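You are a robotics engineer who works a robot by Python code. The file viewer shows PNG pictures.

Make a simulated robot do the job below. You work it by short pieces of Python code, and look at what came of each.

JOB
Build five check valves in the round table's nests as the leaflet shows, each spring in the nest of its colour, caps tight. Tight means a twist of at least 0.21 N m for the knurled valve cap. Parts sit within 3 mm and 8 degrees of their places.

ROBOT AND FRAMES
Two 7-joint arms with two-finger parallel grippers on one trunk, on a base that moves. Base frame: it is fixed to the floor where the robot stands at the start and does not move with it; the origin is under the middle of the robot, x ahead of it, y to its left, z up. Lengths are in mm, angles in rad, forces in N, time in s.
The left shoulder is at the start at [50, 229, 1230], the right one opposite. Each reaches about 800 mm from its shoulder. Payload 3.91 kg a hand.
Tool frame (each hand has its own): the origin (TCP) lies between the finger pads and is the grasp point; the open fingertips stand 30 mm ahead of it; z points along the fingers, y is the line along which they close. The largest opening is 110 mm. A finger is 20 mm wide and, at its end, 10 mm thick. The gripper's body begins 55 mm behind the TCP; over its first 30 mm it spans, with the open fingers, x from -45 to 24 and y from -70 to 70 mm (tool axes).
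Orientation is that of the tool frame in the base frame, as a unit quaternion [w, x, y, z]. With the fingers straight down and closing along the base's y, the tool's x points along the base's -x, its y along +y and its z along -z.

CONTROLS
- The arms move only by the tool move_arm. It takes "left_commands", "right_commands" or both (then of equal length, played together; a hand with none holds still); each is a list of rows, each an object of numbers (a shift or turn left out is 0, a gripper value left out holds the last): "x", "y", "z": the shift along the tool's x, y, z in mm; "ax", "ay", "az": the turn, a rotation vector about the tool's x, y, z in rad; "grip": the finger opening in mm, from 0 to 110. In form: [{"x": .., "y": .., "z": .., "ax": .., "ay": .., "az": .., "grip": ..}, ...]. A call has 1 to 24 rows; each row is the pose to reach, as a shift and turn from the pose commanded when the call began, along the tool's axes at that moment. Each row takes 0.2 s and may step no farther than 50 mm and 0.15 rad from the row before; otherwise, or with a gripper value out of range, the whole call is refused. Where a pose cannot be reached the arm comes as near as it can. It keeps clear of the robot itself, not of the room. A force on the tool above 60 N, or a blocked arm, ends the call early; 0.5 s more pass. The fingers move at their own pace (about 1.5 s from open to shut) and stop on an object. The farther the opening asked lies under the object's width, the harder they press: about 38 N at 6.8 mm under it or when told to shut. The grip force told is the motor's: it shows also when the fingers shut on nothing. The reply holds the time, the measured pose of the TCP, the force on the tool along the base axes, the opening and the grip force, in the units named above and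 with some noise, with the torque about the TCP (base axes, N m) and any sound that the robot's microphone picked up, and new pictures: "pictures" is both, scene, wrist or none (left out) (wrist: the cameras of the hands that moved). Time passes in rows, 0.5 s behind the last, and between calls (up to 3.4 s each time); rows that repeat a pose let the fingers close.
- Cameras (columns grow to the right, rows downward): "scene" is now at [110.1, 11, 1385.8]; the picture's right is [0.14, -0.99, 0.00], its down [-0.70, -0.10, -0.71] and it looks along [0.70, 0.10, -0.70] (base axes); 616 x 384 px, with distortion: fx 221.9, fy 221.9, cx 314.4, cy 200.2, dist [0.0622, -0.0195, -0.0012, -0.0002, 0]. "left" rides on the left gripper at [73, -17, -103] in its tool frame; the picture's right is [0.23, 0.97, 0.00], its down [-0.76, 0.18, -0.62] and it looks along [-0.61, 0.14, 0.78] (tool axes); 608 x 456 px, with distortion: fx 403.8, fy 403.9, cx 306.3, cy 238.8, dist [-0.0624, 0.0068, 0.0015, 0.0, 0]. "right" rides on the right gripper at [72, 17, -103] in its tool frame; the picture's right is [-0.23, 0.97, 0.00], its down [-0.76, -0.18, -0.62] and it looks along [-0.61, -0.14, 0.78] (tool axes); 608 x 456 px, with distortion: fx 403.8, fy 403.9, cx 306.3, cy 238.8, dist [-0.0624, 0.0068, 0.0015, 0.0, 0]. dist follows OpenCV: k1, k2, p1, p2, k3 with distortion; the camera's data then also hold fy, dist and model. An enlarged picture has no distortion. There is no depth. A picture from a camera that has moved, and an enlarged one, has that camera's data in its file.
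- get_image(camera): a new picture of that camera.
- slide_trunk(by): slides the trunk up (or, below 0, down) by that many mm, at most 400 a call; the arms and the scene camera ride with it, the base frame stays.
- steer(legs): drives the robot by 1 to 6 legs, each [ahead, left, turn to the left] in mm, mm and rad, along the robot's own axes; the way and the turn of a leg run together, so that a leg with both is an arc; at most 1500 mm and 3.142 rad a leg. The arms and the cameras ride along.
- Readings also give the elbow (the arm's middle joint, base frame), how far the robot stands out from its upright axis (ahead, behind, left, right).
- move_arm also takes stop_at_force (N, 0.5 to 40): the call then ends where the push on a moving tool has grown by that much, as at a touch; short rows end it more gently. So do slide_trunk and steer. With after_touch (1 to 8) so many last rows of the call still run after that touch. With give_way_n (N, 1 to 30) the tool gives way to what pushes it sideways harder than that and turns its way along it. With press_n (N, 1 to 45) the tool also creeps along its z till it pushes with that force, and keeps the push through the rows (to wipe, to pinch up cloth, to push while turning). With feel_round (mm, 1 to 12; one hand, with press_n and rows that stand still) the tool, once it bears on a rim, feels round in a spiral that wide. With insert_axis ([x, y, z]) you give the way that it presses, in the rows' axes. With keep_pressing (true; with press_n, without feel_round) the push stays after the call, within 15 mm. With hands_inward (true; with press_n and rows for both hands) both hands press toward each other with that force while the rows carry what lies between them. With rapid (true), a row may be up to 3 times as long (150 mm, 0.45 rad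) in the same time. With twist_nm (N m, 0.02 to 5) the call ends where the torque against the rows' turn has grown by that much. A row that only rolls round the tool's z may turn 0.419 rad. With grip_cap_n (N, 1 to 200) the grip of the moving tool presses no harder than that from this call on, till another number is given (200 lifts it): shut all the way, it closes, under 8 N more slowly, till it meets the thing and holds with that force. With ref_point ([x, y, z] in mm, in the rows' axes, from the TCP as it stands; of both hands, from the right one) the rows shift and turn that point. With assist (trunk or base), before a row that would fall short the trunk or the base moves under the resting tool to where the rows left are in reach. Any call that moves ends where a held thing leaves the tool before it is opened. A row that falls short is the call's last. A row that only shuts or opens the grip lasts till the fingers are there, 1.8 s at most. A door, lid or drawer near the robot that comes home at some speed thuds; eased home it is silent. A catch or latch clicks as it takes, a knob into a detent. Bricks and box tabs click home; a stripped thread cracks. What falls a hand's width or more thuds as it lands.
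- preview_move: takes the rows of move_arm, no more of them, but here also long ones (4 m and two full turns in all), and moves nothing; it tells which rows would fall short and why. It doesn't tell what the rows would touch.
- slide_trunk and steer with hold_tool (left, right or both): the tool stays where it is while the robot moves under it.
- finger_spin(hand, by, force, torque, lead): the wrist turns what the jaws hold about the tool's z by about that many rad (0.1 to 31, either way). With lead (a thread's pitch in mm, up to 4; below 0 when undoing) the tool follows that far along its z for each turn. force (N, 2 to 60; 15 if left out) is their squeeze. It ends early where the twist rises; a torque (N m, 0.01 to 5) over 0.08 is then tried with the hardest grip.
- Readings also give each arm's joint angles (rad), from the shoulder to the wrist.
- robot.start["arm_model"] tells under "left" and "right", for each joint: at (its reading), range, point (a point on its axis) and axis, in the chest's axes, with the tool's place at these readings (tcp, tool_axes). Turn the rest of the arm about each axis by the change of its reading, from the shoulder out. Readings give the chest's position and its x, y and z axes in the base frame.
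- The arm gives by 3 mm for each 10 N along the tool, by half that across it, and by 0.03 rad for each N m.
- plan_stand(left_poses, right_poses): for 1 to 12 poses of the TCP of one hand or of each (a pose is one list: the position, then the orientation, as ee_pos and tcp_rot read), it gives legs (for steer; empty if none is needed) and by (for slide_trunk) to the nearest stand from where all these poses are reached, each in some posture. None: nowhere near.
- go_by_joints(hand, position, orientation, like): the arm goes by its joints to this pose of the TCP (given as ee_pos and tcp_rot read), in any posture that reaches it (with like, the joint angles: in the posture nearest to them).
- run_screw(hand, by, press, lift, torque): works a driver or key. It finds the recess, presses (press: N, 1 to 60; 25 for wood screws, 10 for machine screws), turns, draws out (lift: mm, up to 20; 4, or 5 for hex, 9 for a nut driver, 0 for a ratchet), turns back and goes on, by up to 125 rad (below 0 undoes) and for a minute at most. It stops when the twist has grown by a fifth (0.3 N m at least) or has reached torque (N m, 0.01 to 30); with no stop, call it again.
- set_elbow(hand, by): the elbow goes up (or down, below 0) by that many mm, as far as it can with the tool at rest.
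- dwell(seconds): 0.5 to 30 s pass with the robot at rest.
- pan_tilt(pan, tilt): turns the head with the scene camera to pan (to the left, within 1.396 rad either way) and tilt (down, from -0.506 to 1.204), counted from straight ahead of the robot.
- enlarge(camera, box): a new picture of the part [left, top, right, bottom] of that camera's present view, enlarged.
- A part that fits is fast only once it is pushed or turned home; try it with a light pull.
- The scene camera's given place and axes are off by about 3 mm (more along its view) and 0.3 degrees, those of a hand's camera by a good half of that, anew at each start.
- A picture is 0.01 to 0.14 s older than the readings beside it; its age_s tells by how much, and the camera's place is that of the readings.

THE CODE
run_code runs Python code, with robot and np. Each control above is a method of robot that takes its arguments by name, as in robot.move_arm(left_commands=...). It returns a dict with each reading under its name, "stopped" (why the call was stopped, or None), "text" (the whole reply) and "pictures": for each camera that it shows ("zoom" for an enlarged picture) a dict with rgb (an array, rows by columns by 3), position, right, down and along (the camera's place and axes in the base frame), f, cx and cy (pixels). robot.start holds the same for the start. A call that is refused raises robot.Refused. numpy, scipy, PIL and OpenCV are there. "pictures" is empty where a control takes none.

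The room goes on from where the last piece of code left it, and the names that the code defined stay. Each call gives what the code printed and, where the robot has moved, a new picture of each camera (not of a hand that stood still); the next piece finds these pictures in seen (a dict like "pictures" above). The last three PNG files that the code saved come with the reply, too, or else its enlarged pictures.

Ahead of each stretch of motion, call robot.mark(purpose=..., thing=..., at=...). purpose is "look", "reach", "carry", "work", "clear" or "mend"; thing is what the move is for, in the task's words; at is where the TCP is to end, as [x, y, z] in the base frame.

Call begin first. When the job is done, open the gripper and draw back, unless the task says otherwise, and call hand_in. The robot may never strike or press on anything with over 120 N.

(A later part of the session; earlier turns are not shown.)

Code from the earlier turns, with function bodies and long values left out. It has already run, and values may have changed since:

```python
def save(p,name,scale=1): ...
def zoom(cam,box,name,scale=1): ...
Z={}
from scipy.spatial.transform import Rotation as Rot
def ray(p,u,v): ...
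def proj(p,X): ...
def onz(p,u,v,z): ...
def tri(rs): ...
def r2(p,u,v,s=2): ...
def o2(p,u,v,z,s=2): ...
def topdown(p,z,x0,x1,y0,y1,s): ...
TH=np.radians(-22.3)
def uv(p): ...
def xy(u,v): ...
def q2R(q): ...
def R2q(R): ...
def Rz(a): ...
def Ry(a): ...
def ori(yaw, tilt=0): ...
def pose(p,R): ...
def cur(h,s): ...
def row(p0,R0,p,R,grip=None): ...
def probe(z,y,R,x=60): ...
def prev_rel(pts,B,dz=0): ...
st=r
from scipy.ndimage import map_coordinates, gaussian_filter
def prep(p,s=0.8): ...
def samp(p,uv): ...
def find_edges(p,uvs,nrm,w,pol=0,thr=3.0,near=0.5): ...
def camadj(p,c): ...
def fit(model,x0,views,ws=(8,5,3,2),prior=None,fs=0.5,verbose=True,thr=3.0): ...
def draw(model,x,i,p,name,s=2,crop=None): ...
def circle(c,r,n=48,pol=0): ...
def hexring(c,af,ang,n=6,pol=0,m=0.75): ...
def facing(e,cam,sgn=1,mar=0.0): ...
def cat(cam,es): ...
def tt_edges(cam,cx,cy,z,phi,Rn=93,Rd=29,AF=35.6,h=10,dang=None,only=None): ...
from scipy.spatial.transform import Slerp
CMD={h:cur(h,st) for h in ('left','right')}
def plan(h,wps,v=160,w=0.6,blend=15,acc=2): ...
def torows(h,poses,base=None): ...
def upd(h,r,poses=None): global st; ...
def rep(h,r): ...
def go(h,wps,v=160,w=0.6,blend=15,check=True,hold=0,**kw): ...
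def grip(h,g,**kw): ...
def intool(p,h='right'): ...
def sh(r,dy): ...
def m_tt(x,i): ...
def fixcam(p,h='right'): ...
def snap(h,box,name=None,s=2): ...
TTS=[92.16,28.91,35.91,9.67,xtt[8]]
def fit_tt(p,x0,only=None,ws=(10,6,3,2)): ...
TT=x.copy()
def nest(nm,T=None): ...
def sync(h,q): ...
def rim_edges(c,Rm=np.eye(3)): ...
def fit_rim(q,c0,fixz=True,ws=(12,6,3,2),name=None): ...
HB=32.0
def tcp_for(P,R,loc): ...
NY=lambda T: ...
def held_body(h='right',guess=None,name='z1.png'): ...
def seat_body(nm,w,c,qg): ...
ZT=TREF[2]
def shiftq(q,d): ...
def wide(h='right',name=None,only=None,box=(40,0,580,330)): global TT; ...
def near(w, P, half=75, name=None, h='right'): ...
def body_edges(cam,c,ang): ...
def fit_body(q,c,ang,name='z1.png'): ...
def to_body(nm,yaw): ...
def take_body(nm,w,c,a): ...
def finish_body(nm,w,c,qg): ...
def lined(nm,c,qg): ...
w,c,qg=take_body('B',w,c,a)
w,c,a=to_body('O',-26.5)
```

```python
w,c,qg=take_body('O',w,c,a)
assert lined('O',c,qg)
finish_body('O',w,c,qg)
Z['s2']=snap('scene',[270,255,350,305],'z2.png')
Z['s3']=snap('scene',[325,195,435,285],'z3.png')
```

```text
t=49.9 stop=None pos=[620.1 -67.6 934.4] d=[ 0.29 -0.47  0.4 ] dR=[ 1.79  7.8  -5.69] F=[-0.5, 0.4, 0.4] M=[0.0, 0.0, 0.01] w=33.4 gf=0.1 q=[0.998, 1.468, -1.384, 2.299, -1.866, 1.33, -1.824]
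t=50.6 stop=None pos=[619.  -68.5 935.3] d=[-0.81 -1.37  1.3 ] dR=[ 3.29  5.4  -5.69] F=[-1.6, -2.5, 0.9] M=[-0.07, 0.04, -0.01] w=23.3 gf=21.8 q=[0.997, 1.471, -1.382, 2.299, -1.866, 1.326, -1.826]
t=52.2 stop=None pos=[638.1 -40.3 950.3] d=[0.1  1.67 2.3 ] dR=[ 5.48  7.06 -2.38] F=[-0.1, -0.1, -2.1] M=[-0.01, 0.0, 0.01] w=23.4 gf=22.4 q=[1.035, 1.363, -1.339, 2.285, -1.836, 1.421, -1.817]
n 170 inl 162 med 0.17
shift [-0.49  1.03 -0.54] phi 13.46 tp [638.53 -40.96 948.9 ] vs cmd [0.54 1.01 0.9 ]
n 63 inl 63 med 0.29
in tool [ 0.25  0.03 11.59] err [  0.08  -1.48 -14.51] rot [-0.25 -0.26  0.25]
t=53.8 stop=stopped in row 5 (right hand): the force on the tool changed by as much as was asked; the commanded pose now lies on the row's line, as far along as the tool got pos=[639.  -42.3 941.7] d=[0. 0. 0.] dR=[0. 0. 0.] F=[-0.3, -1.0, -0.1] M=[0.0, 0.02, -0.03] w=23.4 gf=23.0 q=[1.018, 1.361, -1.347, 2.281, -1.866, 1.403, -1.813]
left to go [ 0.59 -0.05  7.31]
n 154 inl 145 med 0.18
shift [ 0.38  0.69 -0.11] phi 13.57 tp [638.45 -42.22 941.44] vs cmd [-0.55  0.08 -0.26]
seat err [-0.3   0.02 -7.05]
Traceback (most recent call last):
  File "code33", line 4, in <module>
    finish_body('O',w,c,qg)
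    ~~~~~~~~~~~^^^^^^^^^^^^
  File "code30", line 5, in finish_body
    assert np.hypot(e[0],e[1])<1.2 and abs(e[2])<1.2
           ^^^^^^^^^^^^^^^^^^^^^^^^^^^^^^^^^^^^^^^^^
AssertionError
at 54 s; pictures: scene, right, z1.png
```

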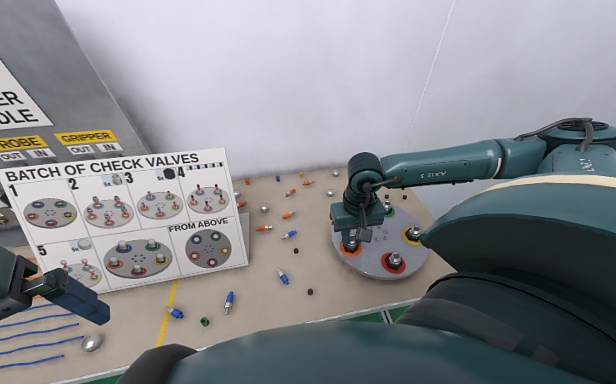

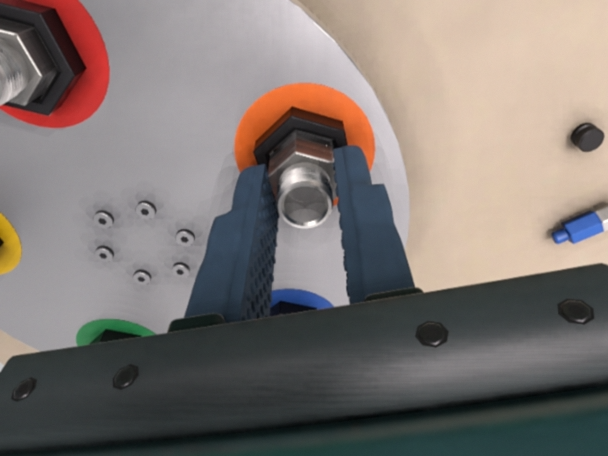

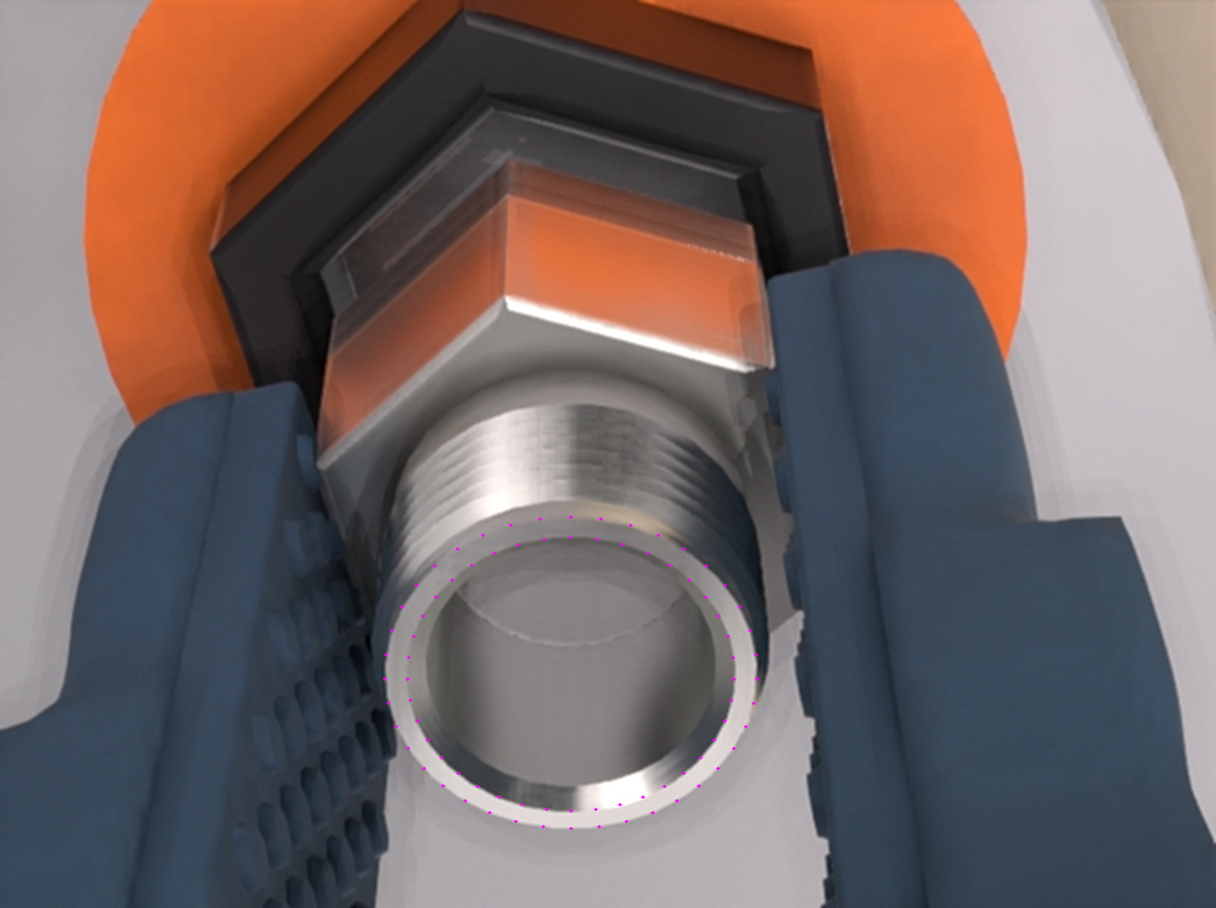

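```python
w=wide(); qg=shiftq(snap('right',[225,110,395,240]),w['d']); c=fit_rim(qg,qg['tp']+qg['tR']@np.array([0.2,0,11.6]),False,ws=(10,4,2),name='z1.png')
loc=qg['tR'].T@(c-qg['tp'])+[0,0,HB]; print(loc)
sync('right',w); Rn=ori(NY(TT)); e=tcp_for(nest('O'),Rn,loc); print(e-CMD['right'][0])
r=go('right',[(e+[0,0,4],Rn,None,10),(e-[0,0,.8],None,None,10)],blend=0,stop_at_force=6)
w=wide(); e=nest('O')-(w['tp']+w['tR']@loc); print('seat err',e)
```

```text
n 154 inl 143 med 0.19
shift [ 0.39  0.69 -0.13] phi 13.56 tp [638.46 -42.22 941.42] vs cmd [-0.54  0.08 -0.28]
n 57 inl 57 med 0.24
[ 0.43  0.07 43.29]
[-0.07 -0.12 -7.33]
t=55.2 stop=None pos=[636.8 -43.2 934.1] d=[-1.59 -0.85  0.81] dR=[ 1.96 -0.39  4.47] F=[0.3, 0.3, -0.1] M=[0.05, 0.02, 0.02] w=23.4 gf=22.2 q=[1.002, 1.358, -1.358, 2.272, -1.885, 1.386, -1.822]
n 130 inl 121 med 0.19
shift [-0.49  1.19  1.12] phi 13.53 tp [638.32 -42.35 934.57] vs cmd [-0.08 -0.01  1.28]
seat err [ 0.09 -0.01 -0.48]
at 55 s; pictures: scene, right, z1.png
```

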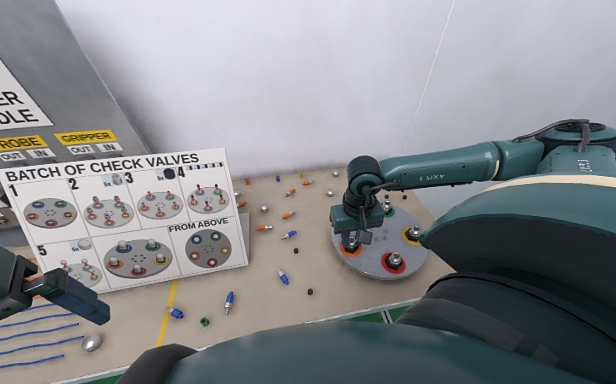

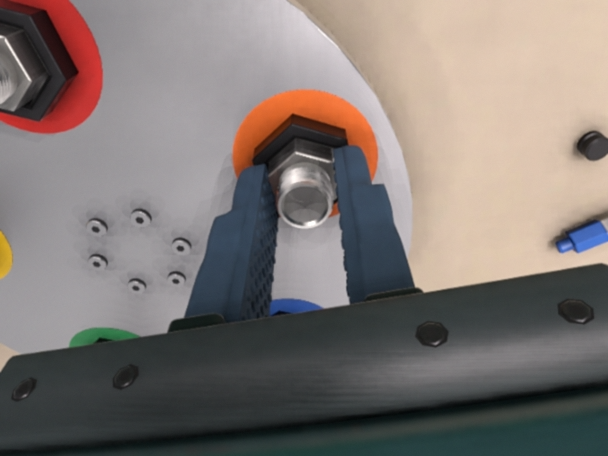

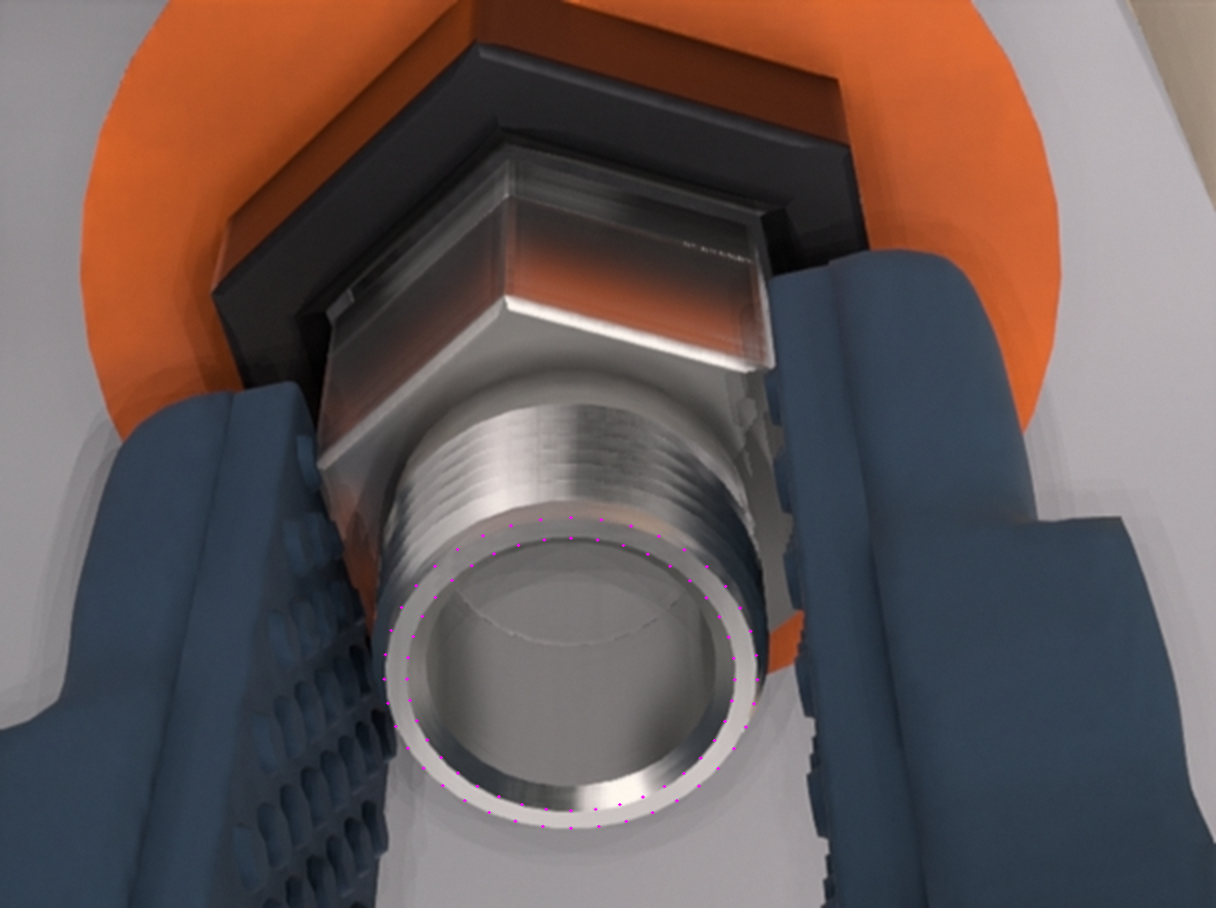

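```python
sync('right',w)
pa=near(w,np.array([735,68,848.]),half=50,name='z1.png')
pb=snap('scene',[285,240,311,264],'z2.png')
pc=snap('scene',[297,280,323,304],'z3.png')
print(tri([ray(pa,*proj(pa,[735,68,848])[0]),ray(pb,*proj(pb,[735,68,848])[0])]), proj(pa,[735,68,848])*2,proj(pb,[735,68,848])*2,pa['f'],pb['f'])
```

```text
(array([735.  ,  67.99, 848.  ]), [0.0011443764663591034, 0.0011443764664334285]) [[910.78 456.01]] [[496.22 335.55]] 2236.6 3509.9
at 55 s; pictures: z1.png, z2.png, z3.png
```

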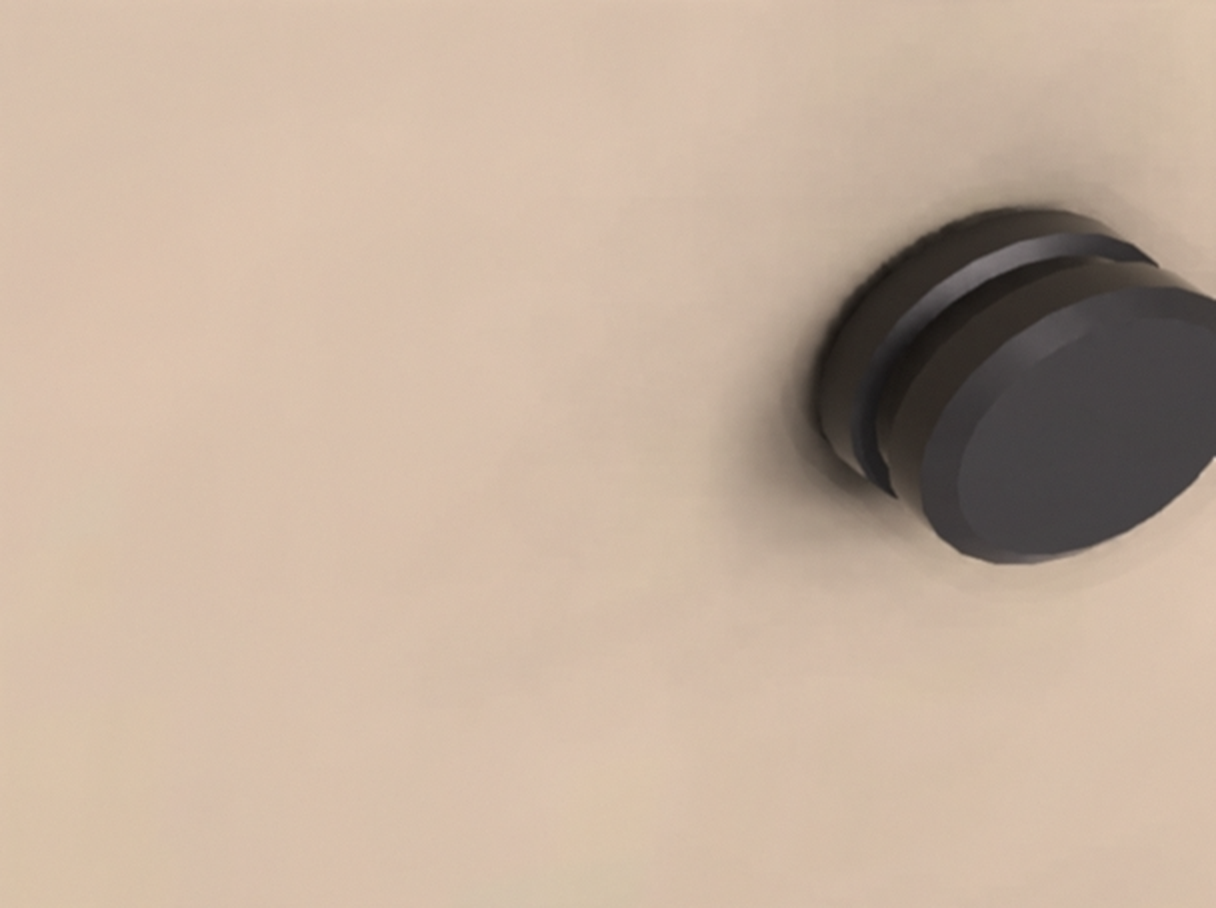

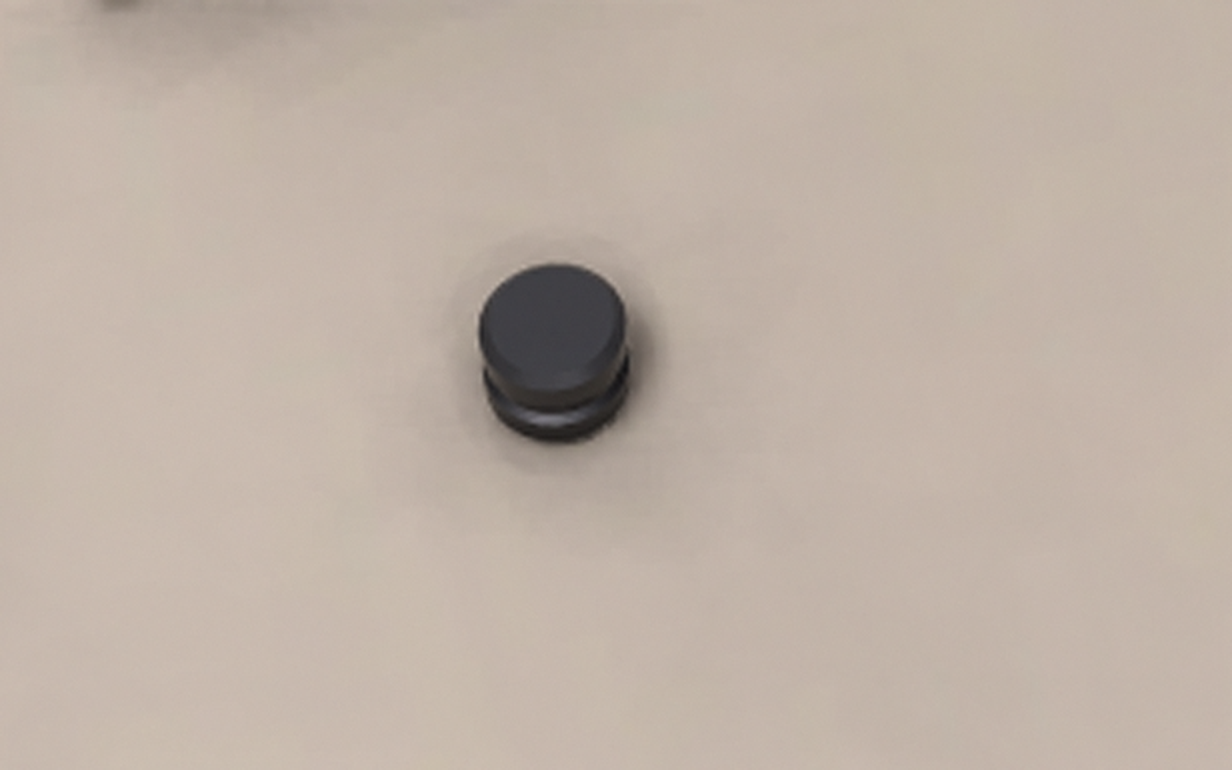

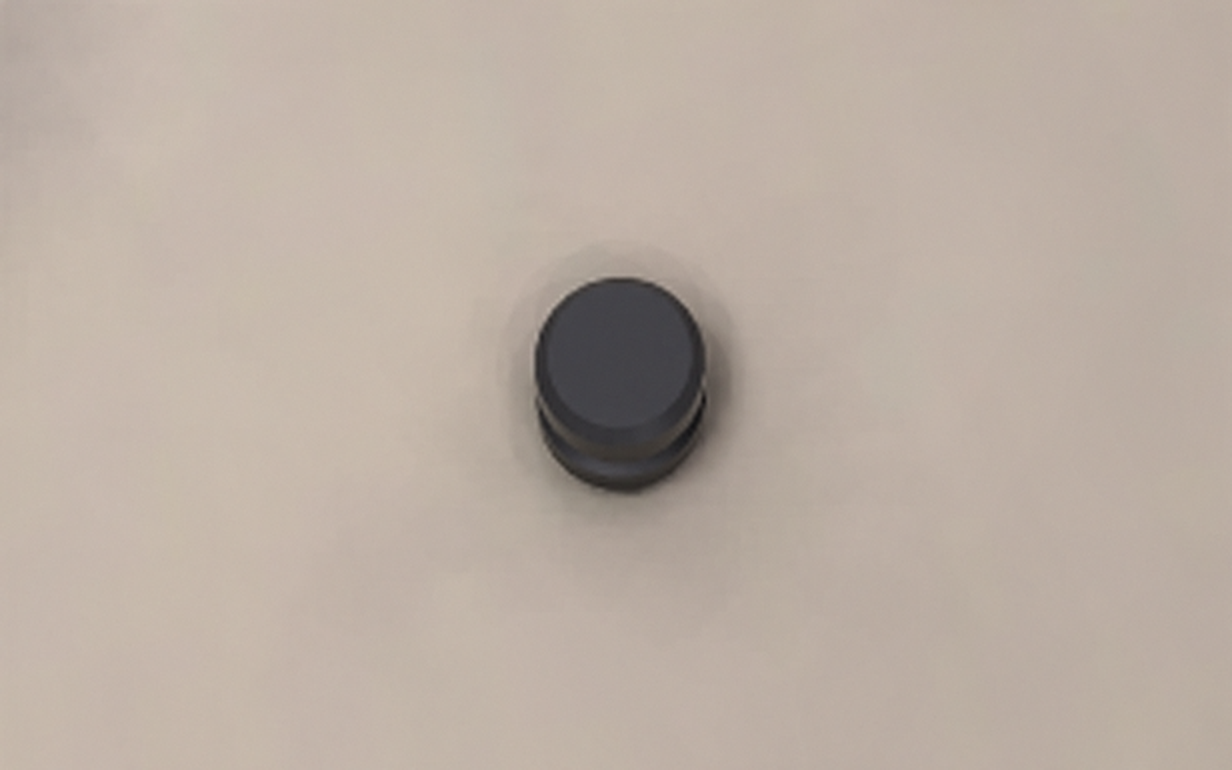

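```python
from scipy.spatial import ConvexHull
def sil(cam,c,prof,Rm=np.eye(3),n=48,pol=1):
    es=[]
    for r,z in prof:
        e=circle([0,0,z],r,n,pol); e[0]=e[0]@Rm.T+c; e[1]=e[1]@Rm.T; e[2]=e[2]@Rm.T; es.append(e)
    P=proj(cam,np.concatenate([e[0] for e in es])); v=np.zeros(len(P),bool); v[ConvexHull(P).vertices]=True
    for k,e in enumerate(es):
        vv=v[k*n:(k+1)*n]; e[4]=vv&np.roll(vv,1)&np.roll(vv,-1)
    return es
# head camera correction at this stand
s3=snap('scene',[325,195,435,285])
def m(x,i):
    cam=camadj(s3,x); return cat(cam,tt_edges(cam,*TT,*TTS,only=['R','Y','G','B']))
SC=fit(m,np.zeros(6),[s3],ws=(10,6,3,2),prior=lambda y:y/np.array([3,3,3,5,5,5.])); print(SC)
def sc(p): return camadj(p,SC)
pbb=sc(pb)
def pop_prof(r,h): return [(r-1,h),(r,h-1),(r,1.0),(r-1,0)]
def m(x,i):
    cam=[pa,pbb][i]; return cat(cam,sil(cam,x[:3],pop_prof(x[3],x[4])))
X=tri([r2(pa,1097,436),r2(pbb,553,322)]); print(X)
x=fit(m,[X[0][0],X[0][1],X[0][2]-10,6.5,10],[pa,pbb],ws=(16,8,4,3)); print(x)
draw(m,x,0,pa,'z1.png');draw(m,x,1,pb,'z2.png')
print(o2(sc(pc),620,353,x[2]+x[4]))
```

```text
n 231 inl 206 med 0.17
[-1.45  3.78  0.53 -0.02 -1.96  2.25]
(array([727.53,  70.45, 860.19]), [0.5980550903206928, 0.5980550903206548])
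n 39 inl 35 med 0.39
[728.87  70.43 848.75   6.3   11.02]
[612.05 100.09 859.78]
at 55 s; pictures: z1.png, z2.png
```

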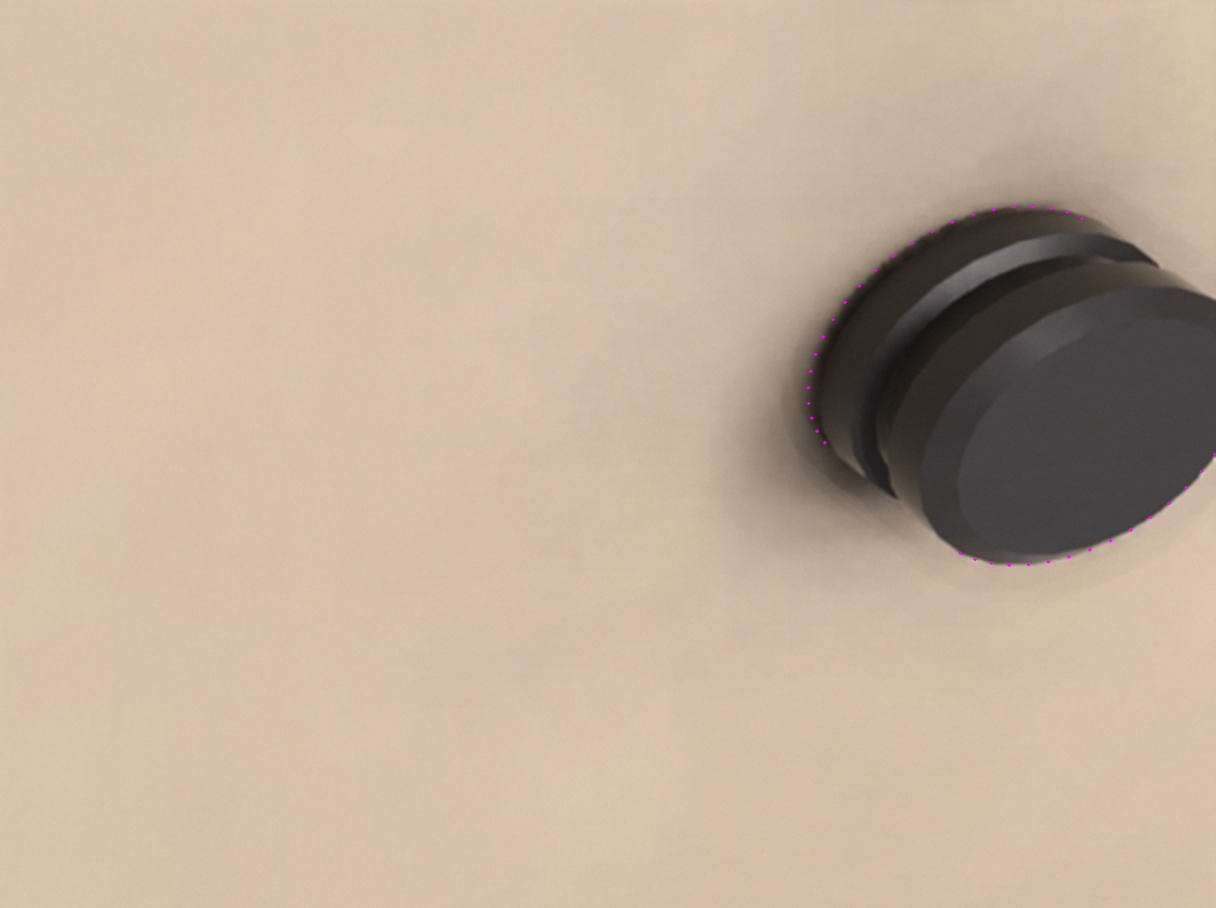

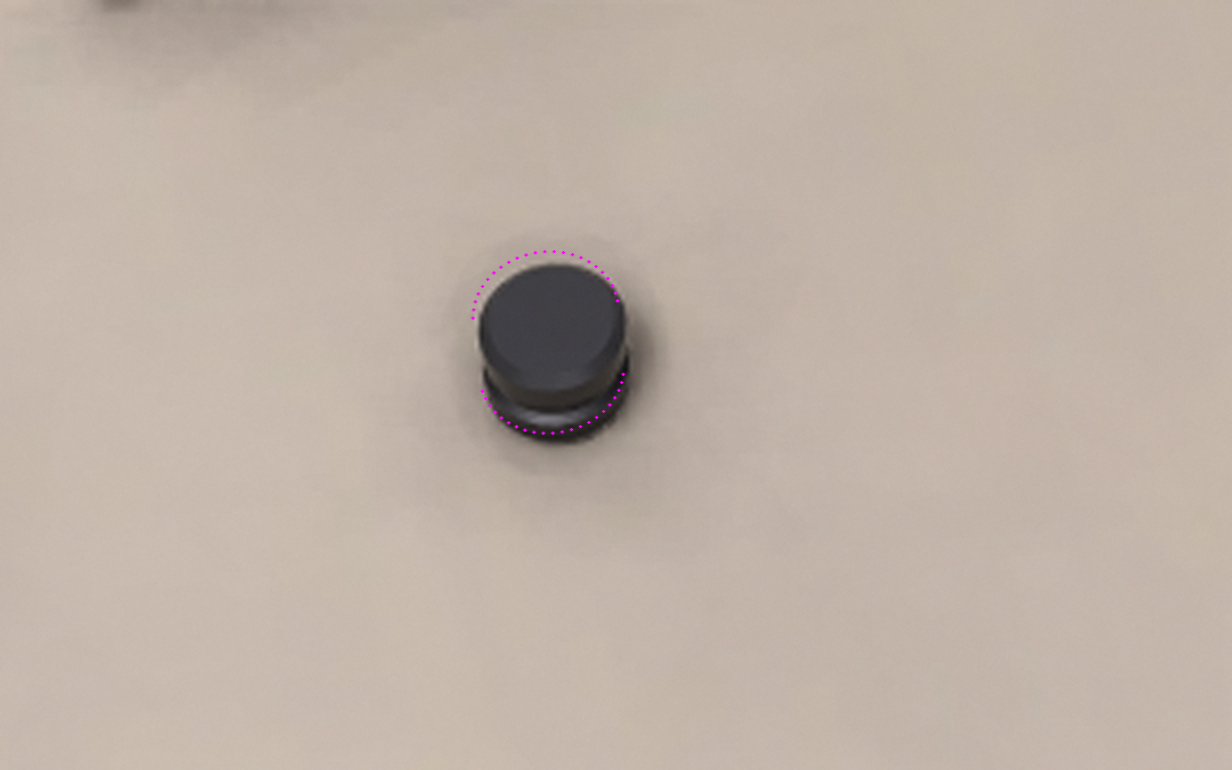

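```python
def m(x,i):
    cam=camadj(Z['d'],x); return cat(cam,tt_edges(cam,*TT,*TTS))
SC0=fit(m,np.zeros(6),[Z['d']],ws=(10,6,3,2),prior=lambda y:y/np.array([3,3,3,5,5,5.])); print(SC0)
s0=lambda k:camadj(Z[k],SC0)
print('pop1',tri([r2(s0('c'),956,287),r2(pbb,553,322)]),tri([r2(s0('c'),956,287),r2(pa,1097,436)]))
print('pop2',tri([r2(s0('c'),758,621),r2(sc(pc),620,353)]))
print('pop5',tri([r2(s0('g'),704,387),r2(sc(Z['s1']),1162,450)]))
print('pop3',tri([r2(s0('f'),525,580),r2(sc(Z['s1']),829,17)]),tri([r2(s0('f'),525,580),r2(fixcam(Z['r2']),881,429)]),tri([r2(sc(Z['s1']),829,17),r2(fixcam(Z['r2']),881,429)]))
```

```text
n 382 inl 354 med 0.19
[-3.51  0.04  1.86  3.22 -1.26  1.77]
pop1 (array([727.84,  70.22, 858.69]), [0.10687477319801904, 0.1068747731979795]) (array([729.24,  70.6 , 858.28]), [0.6387432276546519, 0.6387432276547064])
pop2 (array([612.5 ,  99.86, 858.42]), [0.08753602425847402, 0.08753602425849533])
pop5 (array([ 507.56, -272.62,  857.86]), [0.15401944343307397, 0.1540194434332661])
pop3 (array([ 659.73, -259.99,  931.72]), [5.081794814035747, 5.081794814035945]) (array([ 739.53, -297.33,  859.54]), [0.18090250665547206, 0.18090250665540702]) (array([ 666.48, -266.87,  936.65]), [5.204298097737413, 5.204298097737248])
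at 55 s; pictures: none, as the robot has not moved
```

```python
TZ=847.5
POP={'p1':np.array([728.3,70.3]),'p2':np.array([612.5,99.9]),'p3':np.array([739.5,-297.3]),'p4':o2(s0('f'),745,689,858.3)[:2],'p5':np.array([507.6,-272.6])}
print(POP)
robot.mark(purpose='clear',thing='valve body in the orange nest',at=list(CMD['right'][0])); grip('right',32)
def reach(xyv,zh,R,g,thing,zg,zs=ZT+HB+40,v=170):
    p=CMD['right'][0]; t=np.array([xyv[0],xyv[1],zh]); zs=max(zs,p[2]+6)
    robot.mark(purpose='reach',thing=thing,at=[t[0],t[1],zg])
    mid=p+(t-p)*0.7; mid[2]=zs
    return go('right',[(np.array([p[0],p[1],zs+4]),None,None,100),(mid,Slerp([0,1],Rot.from_matrix([CMD['right'][1],R]))(0.75).as_matrix(),g),(t+[0,0,14],R),(t,None,None,70)],v=v,blend=20)
reach(POP['p2'],TZ+10.5+12+30,ori(TH),24,'poppet',TZ+36)
q=snap('right',[0,0,608,340],'z2.png'); print(q['tp'])
```

```text
{'p1': array([728.3,  70.3]), 'p2': array([612.5,  99.9]), 'p3': array([ 739.5, -297.3]), 'p4': array([ 704.47, -345.9 ]), 'p5': array([ 507.6, -272.6])}
t=55.8 stop=None pos=[638.4 -43.3 933. ] d=[ 0.08 -0.95 -1.57] dR=[1.68 0.57 1.2 ] F=[-0.1, 0.2, -0.2] M=[-0.02, -0.01, 0.01] w=31.4 gf=0.2 q=[1.0, 1.356, -1.358, 2.271, -1.887, 1.384, -1.822]
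t=58.1 stop=None pos=[611.7  99.2 899.5] d=[-0.8 -0.7 -0.5] dR=[0.   0.   2.66] F=[-0.9, 0.7, -0.3] M=[-0.02, 0.02, -0.02] w=23.5 gf=0.0 q=[0.955, 0.878, -1.47, 2.307, -2.112, 1.552, -1.34]
[612.41  99.37 899.45]
at 58 s; pictures: scene, right, z2.png
```

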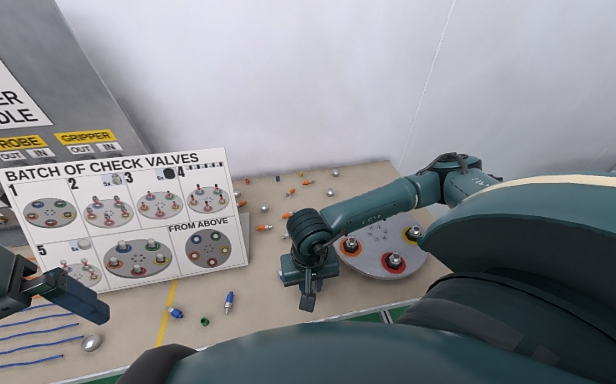

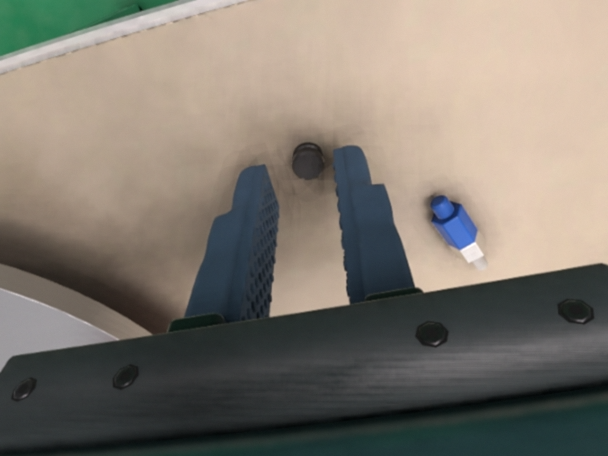

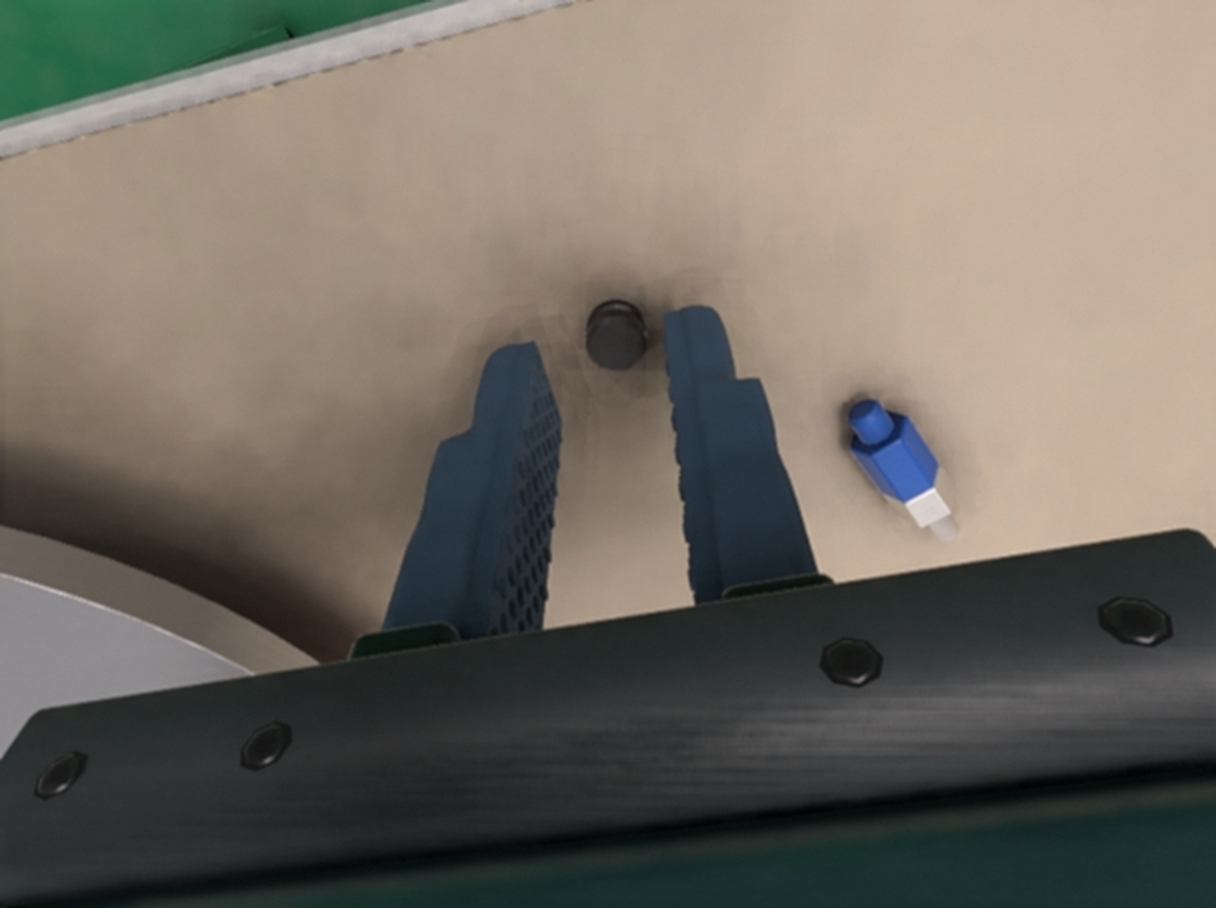

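```python
def look(h='right',P=None,half=50,name=None):
    # enlarged picture round P; the pose is the mean of the commanded and the read ones
    q=snap(h,[0,0,608,456]); tp=0.5*CMD[h][0]+0.25*q['tp']+0.25*np.array(st[h+'_ee_pos']); shiftq(q,tp-q['tp'])
    return near(q,P,half,name,h)
q=look(P=np.r_[POP['p2'],TZ+5])
def m(x,i): 
    es=sil(q,np.r_[x[:2],TZ],pop_prof(x[2],x[3]),n=72)
    return cat(q,es)
x=fit(m,[*POP['p2'],6.3,10.5],[q],ws=(24,12,4,3)); print(x,q['tp']); draw(m,x,0,q,'z1.png')
```

```text
n 37 inl 22 med 0.73
[613.61  99.81   6.3   10.42] [612.28  99.59 899.74]
at 58 s; pictures: z1.png
```

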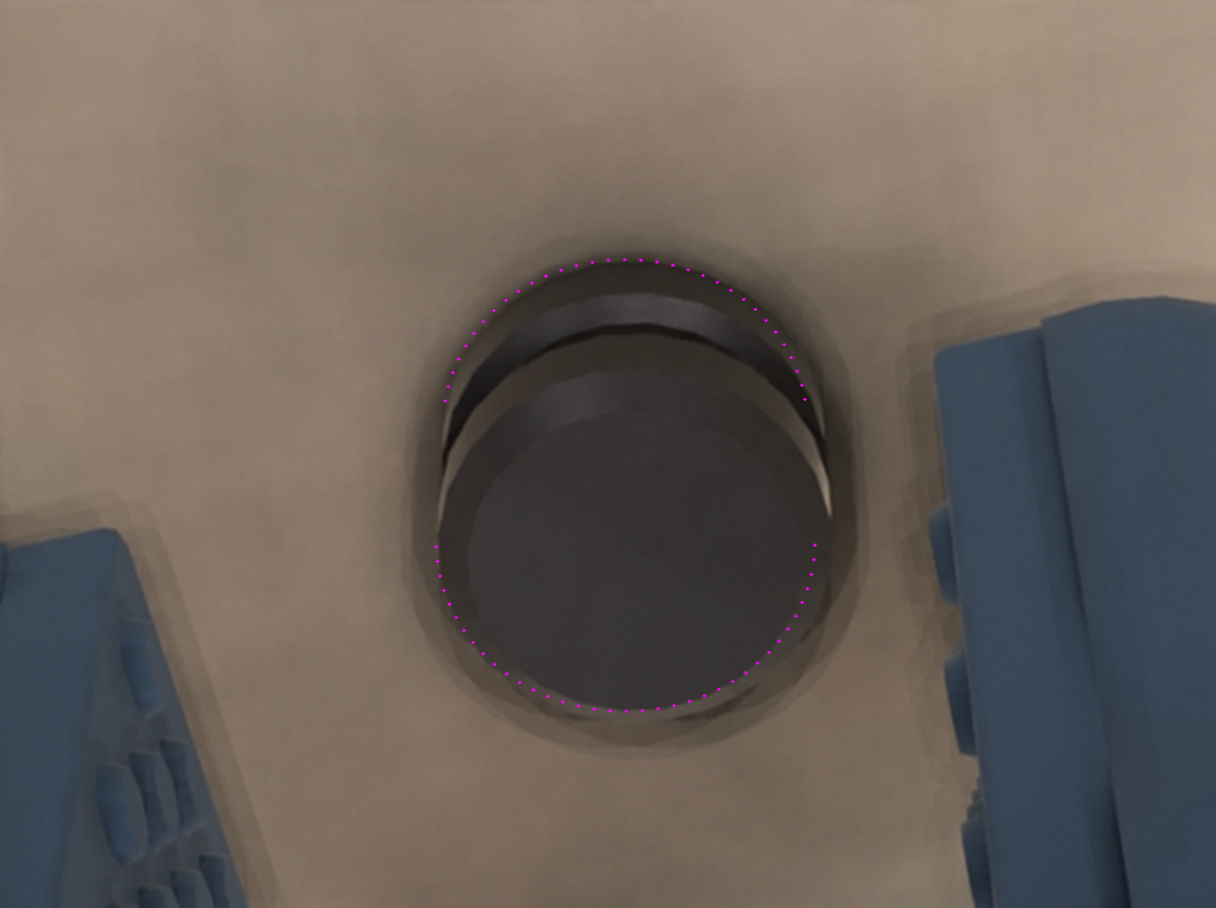

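```python
def prep_dark(q,s=1.5):
    q['_g']=np.stack([gaussian_filter(80*np.log(q['rgb'][...,c].astype(np.float32)+5),s) for c in range(3)],-1); return q
def xf(es,c,Rm):
    for e in es: e[0]=e[0]@Rm.T+c; e[1]=e[1]@Rm.T; e[2]=e[2]@Rm.T
    return es
def pop_edges(q,c,P,Rm=np.eye(3),n=72,bottom=True):
    r,h,ch,z1,z2=P
    es=xf([circle([0,0,h],r-ch,n,0),circle([0,0,h-ch],r,n,0),circle([0,0,z1],r,n,0),circle([0,0,z2],r,n,0),circle([0,0,ch],r,n,1)],c,Rm)
    for e in es[2:]: facing(e,q,1,0.05)
    if not bottom: es=es[:4]
    return es
prep_dark(q)
# heights along the near side
def height_on(q,u,v,c,r):
    o,d=r2(q,u,v); a=d[:2]@d[:2]; oc=o[:2]-c[:2]; b=2*oc@d[:2]; cc=oc@oc-r*r; t=(-b-np.sqrt(b*b-4*a*cc))/(2*a); return (o+t*d)[2]
P=np.array([o2(q,u,v,TZ+10.5) for u,v in [(468,560),(803,560),(635,411),(635,707)]]); c=P.mean(0); print(c,np.linalg.norm(P[0]-P[1]),np.linalg.norm(P[2]-P[3]))
print([round(height_on(q,635,v,c,6.55)-TZ,2) for v in (260,294,334,368)])
def m(x,i): return cat(q,pop_edges(q,np.r_[x[:2],TZ],[x[2],x[3],1.0,x[4],x[5]]))
x=fit(m,[c[0],c[1],6.55,10.5,6.6,3.5],[q],ws=(6,4,3),thr=0.7); print(x); draw(m,x,0,q,'z1.png')
```

```text
[613.8  100.07 858.  ] 11.089075151637827 10.964779863085411
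[np.float64(1.61), np.float64(4.22), np.float64(7.2), np.float64(9.67)]
n 189 inl 179 med 0.24
[614.    99.91   6.55  10.19   6.63   3.63]
at 58 s; pictures: z1.png
```

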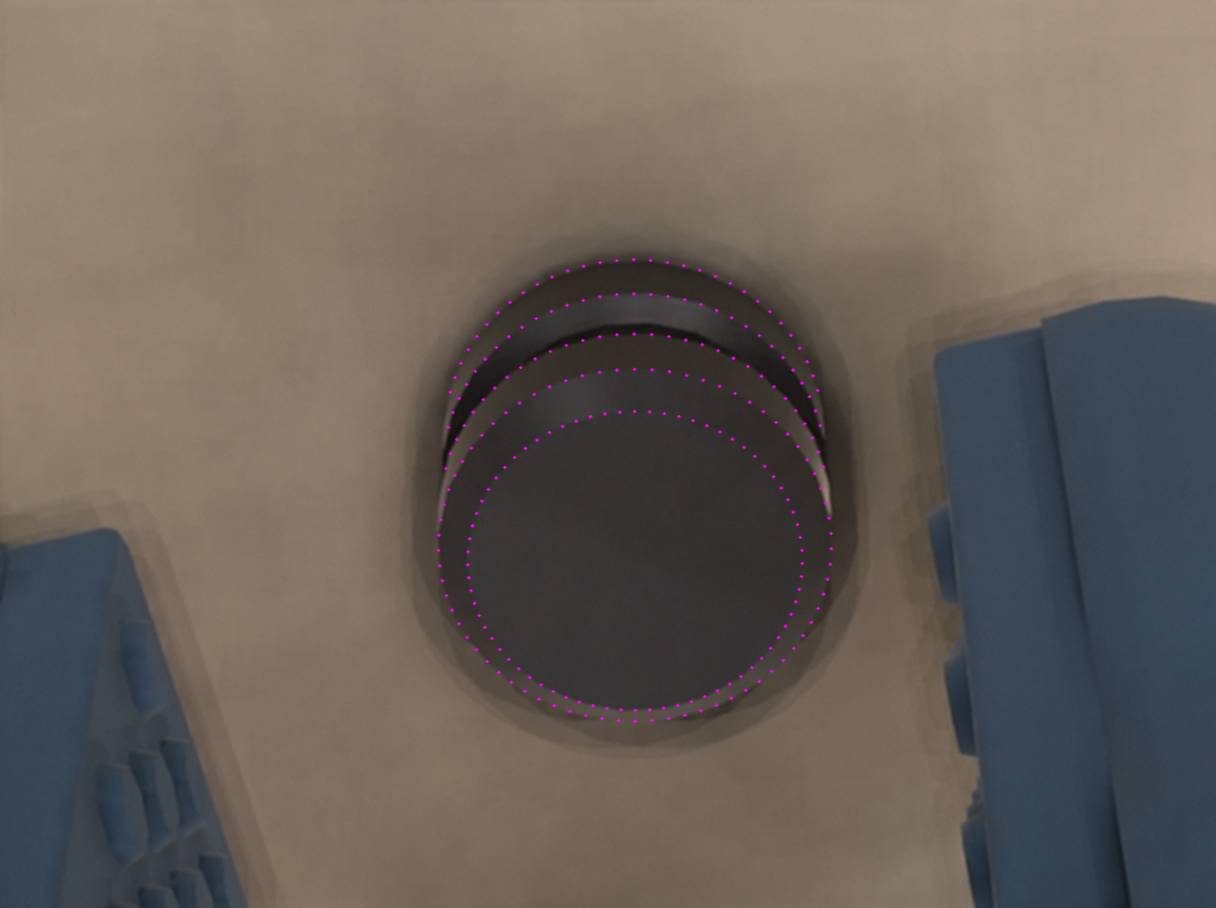

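```python
PP=[6.5,10.0,1.0,6.5,3.55]
def fit_pop(q,c0,name='z1.png',Rm=np.eye(3),held=False):
    prep_dark(q)
    # coarse search first
    def m(x,i):
        es=pop_edges(q,x[:3],PP,Rm)
        if held:
            for e in es: e[4]=e[4]&(abs((e[0]-x[:3])@q['tR'][:,1])<5.0)
        return cat(q,es)
    g=prep(q).mean(2); gy,gx=np.gradient(g); best=None
    _,P,T,O,pol,vis=m(np.array(c0,float),0); a=proj(q,P[vis]); t=proj(q,P[vis]+.05*T[vis])-a; t/=np.linalg.norm(t,axis=1)[:,None]; n=np.stack([t[:,1],-t[:,0]],1)
    R=int(q['f']/170*4.5); H,W=g.shape
    for du in range(-R,R+1,2):
        dv=np.arange(-R,R+1,2); U=np.clip(np.round(a[:,0]+du).astype(int),0,W-1)[None]; Vv=np.clip(np.round(a[None,:,1]+dv[:,None]).astype(int),0,H-1)
        s=np.sqrt(abs(gx[Vv,U]*n[:,0]+gy[Vv,U]*n[:,1])).mean(1); k=s.argmax()
        if best is None or s[k]>best[0]: best=(s[k],du,dv[k])
    u,v=proj(q,c0)[0]; c1=onz(q,u+best[1],v+best[2],c0[2])
    x=fit(m,c1,[q],ws=(5,4,3),thr=0.7); draw(m,x,0,q,name); return x
c=fit_pop(q,np.r_[POP['p2'],TZ]); print(c)
def take_pop(q,c,nm,yawn,zs=None):
    sync('right',q); R=ori(np.arctan2(-q['tR'][1,0],-q['tR'][0,0])); loc=np.array([0,-0.1,35.3]); b=tcp_for(c,R,loc)
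    robot.mark(purpose='reach',thing='poppet',at=list(b))
    r=go('right',[(b+[0,0,8],R),(b,)],v=25,blend=3,stop_at_force=6); assert not r['stopped']
    r=grip('right',9.5); assert 11<r['right_grip_width']<13.6
    return b,loc
b,loc=take_pop(q,c,'O',TH)
qh=snap('right',[255,125,355,200]); ch=fit_pop(qh,qh['tp']+qh['tR']@loc,'z2.png',held=True); print('in tool',qh['tR'].T@(ch-qh['tp']))
```

```text
n 188 inl 181 med 0.25
[613.38 100.34 849.09]
t=59.4 stop=None pos=[612.5 100.2 884.3] d=[-0.92 -0.24 -0.09] dR=[2.35 1.58 1.07] F=[-1.2, 0.6, -1.3] M=[-0.01, -0.01, -0.02] w=23.5 gf=0.1 q=[0.929, 0.867, -1.489, 2.276, -2.15, 1.524, -1.349]
t=60.3 stop=None pos=[613.1  99.5 884.4] d=[-0.32 -0.94  0.01] dR=[0.39 1.96 1.07] F=[0.1, 0.6, 0.2] M=[0.0, 0.0, 0.03] w=11.7 gf=15.0 q=[0.93, 0.869, -1.489, 2.274, -2.149, 1.524, -1.353]
n 96 inl 84 med 0.51
in tool [-0.7  -0.1  35.66]
at 60 s; pictures: scene, right, z1.png, z2.png
```

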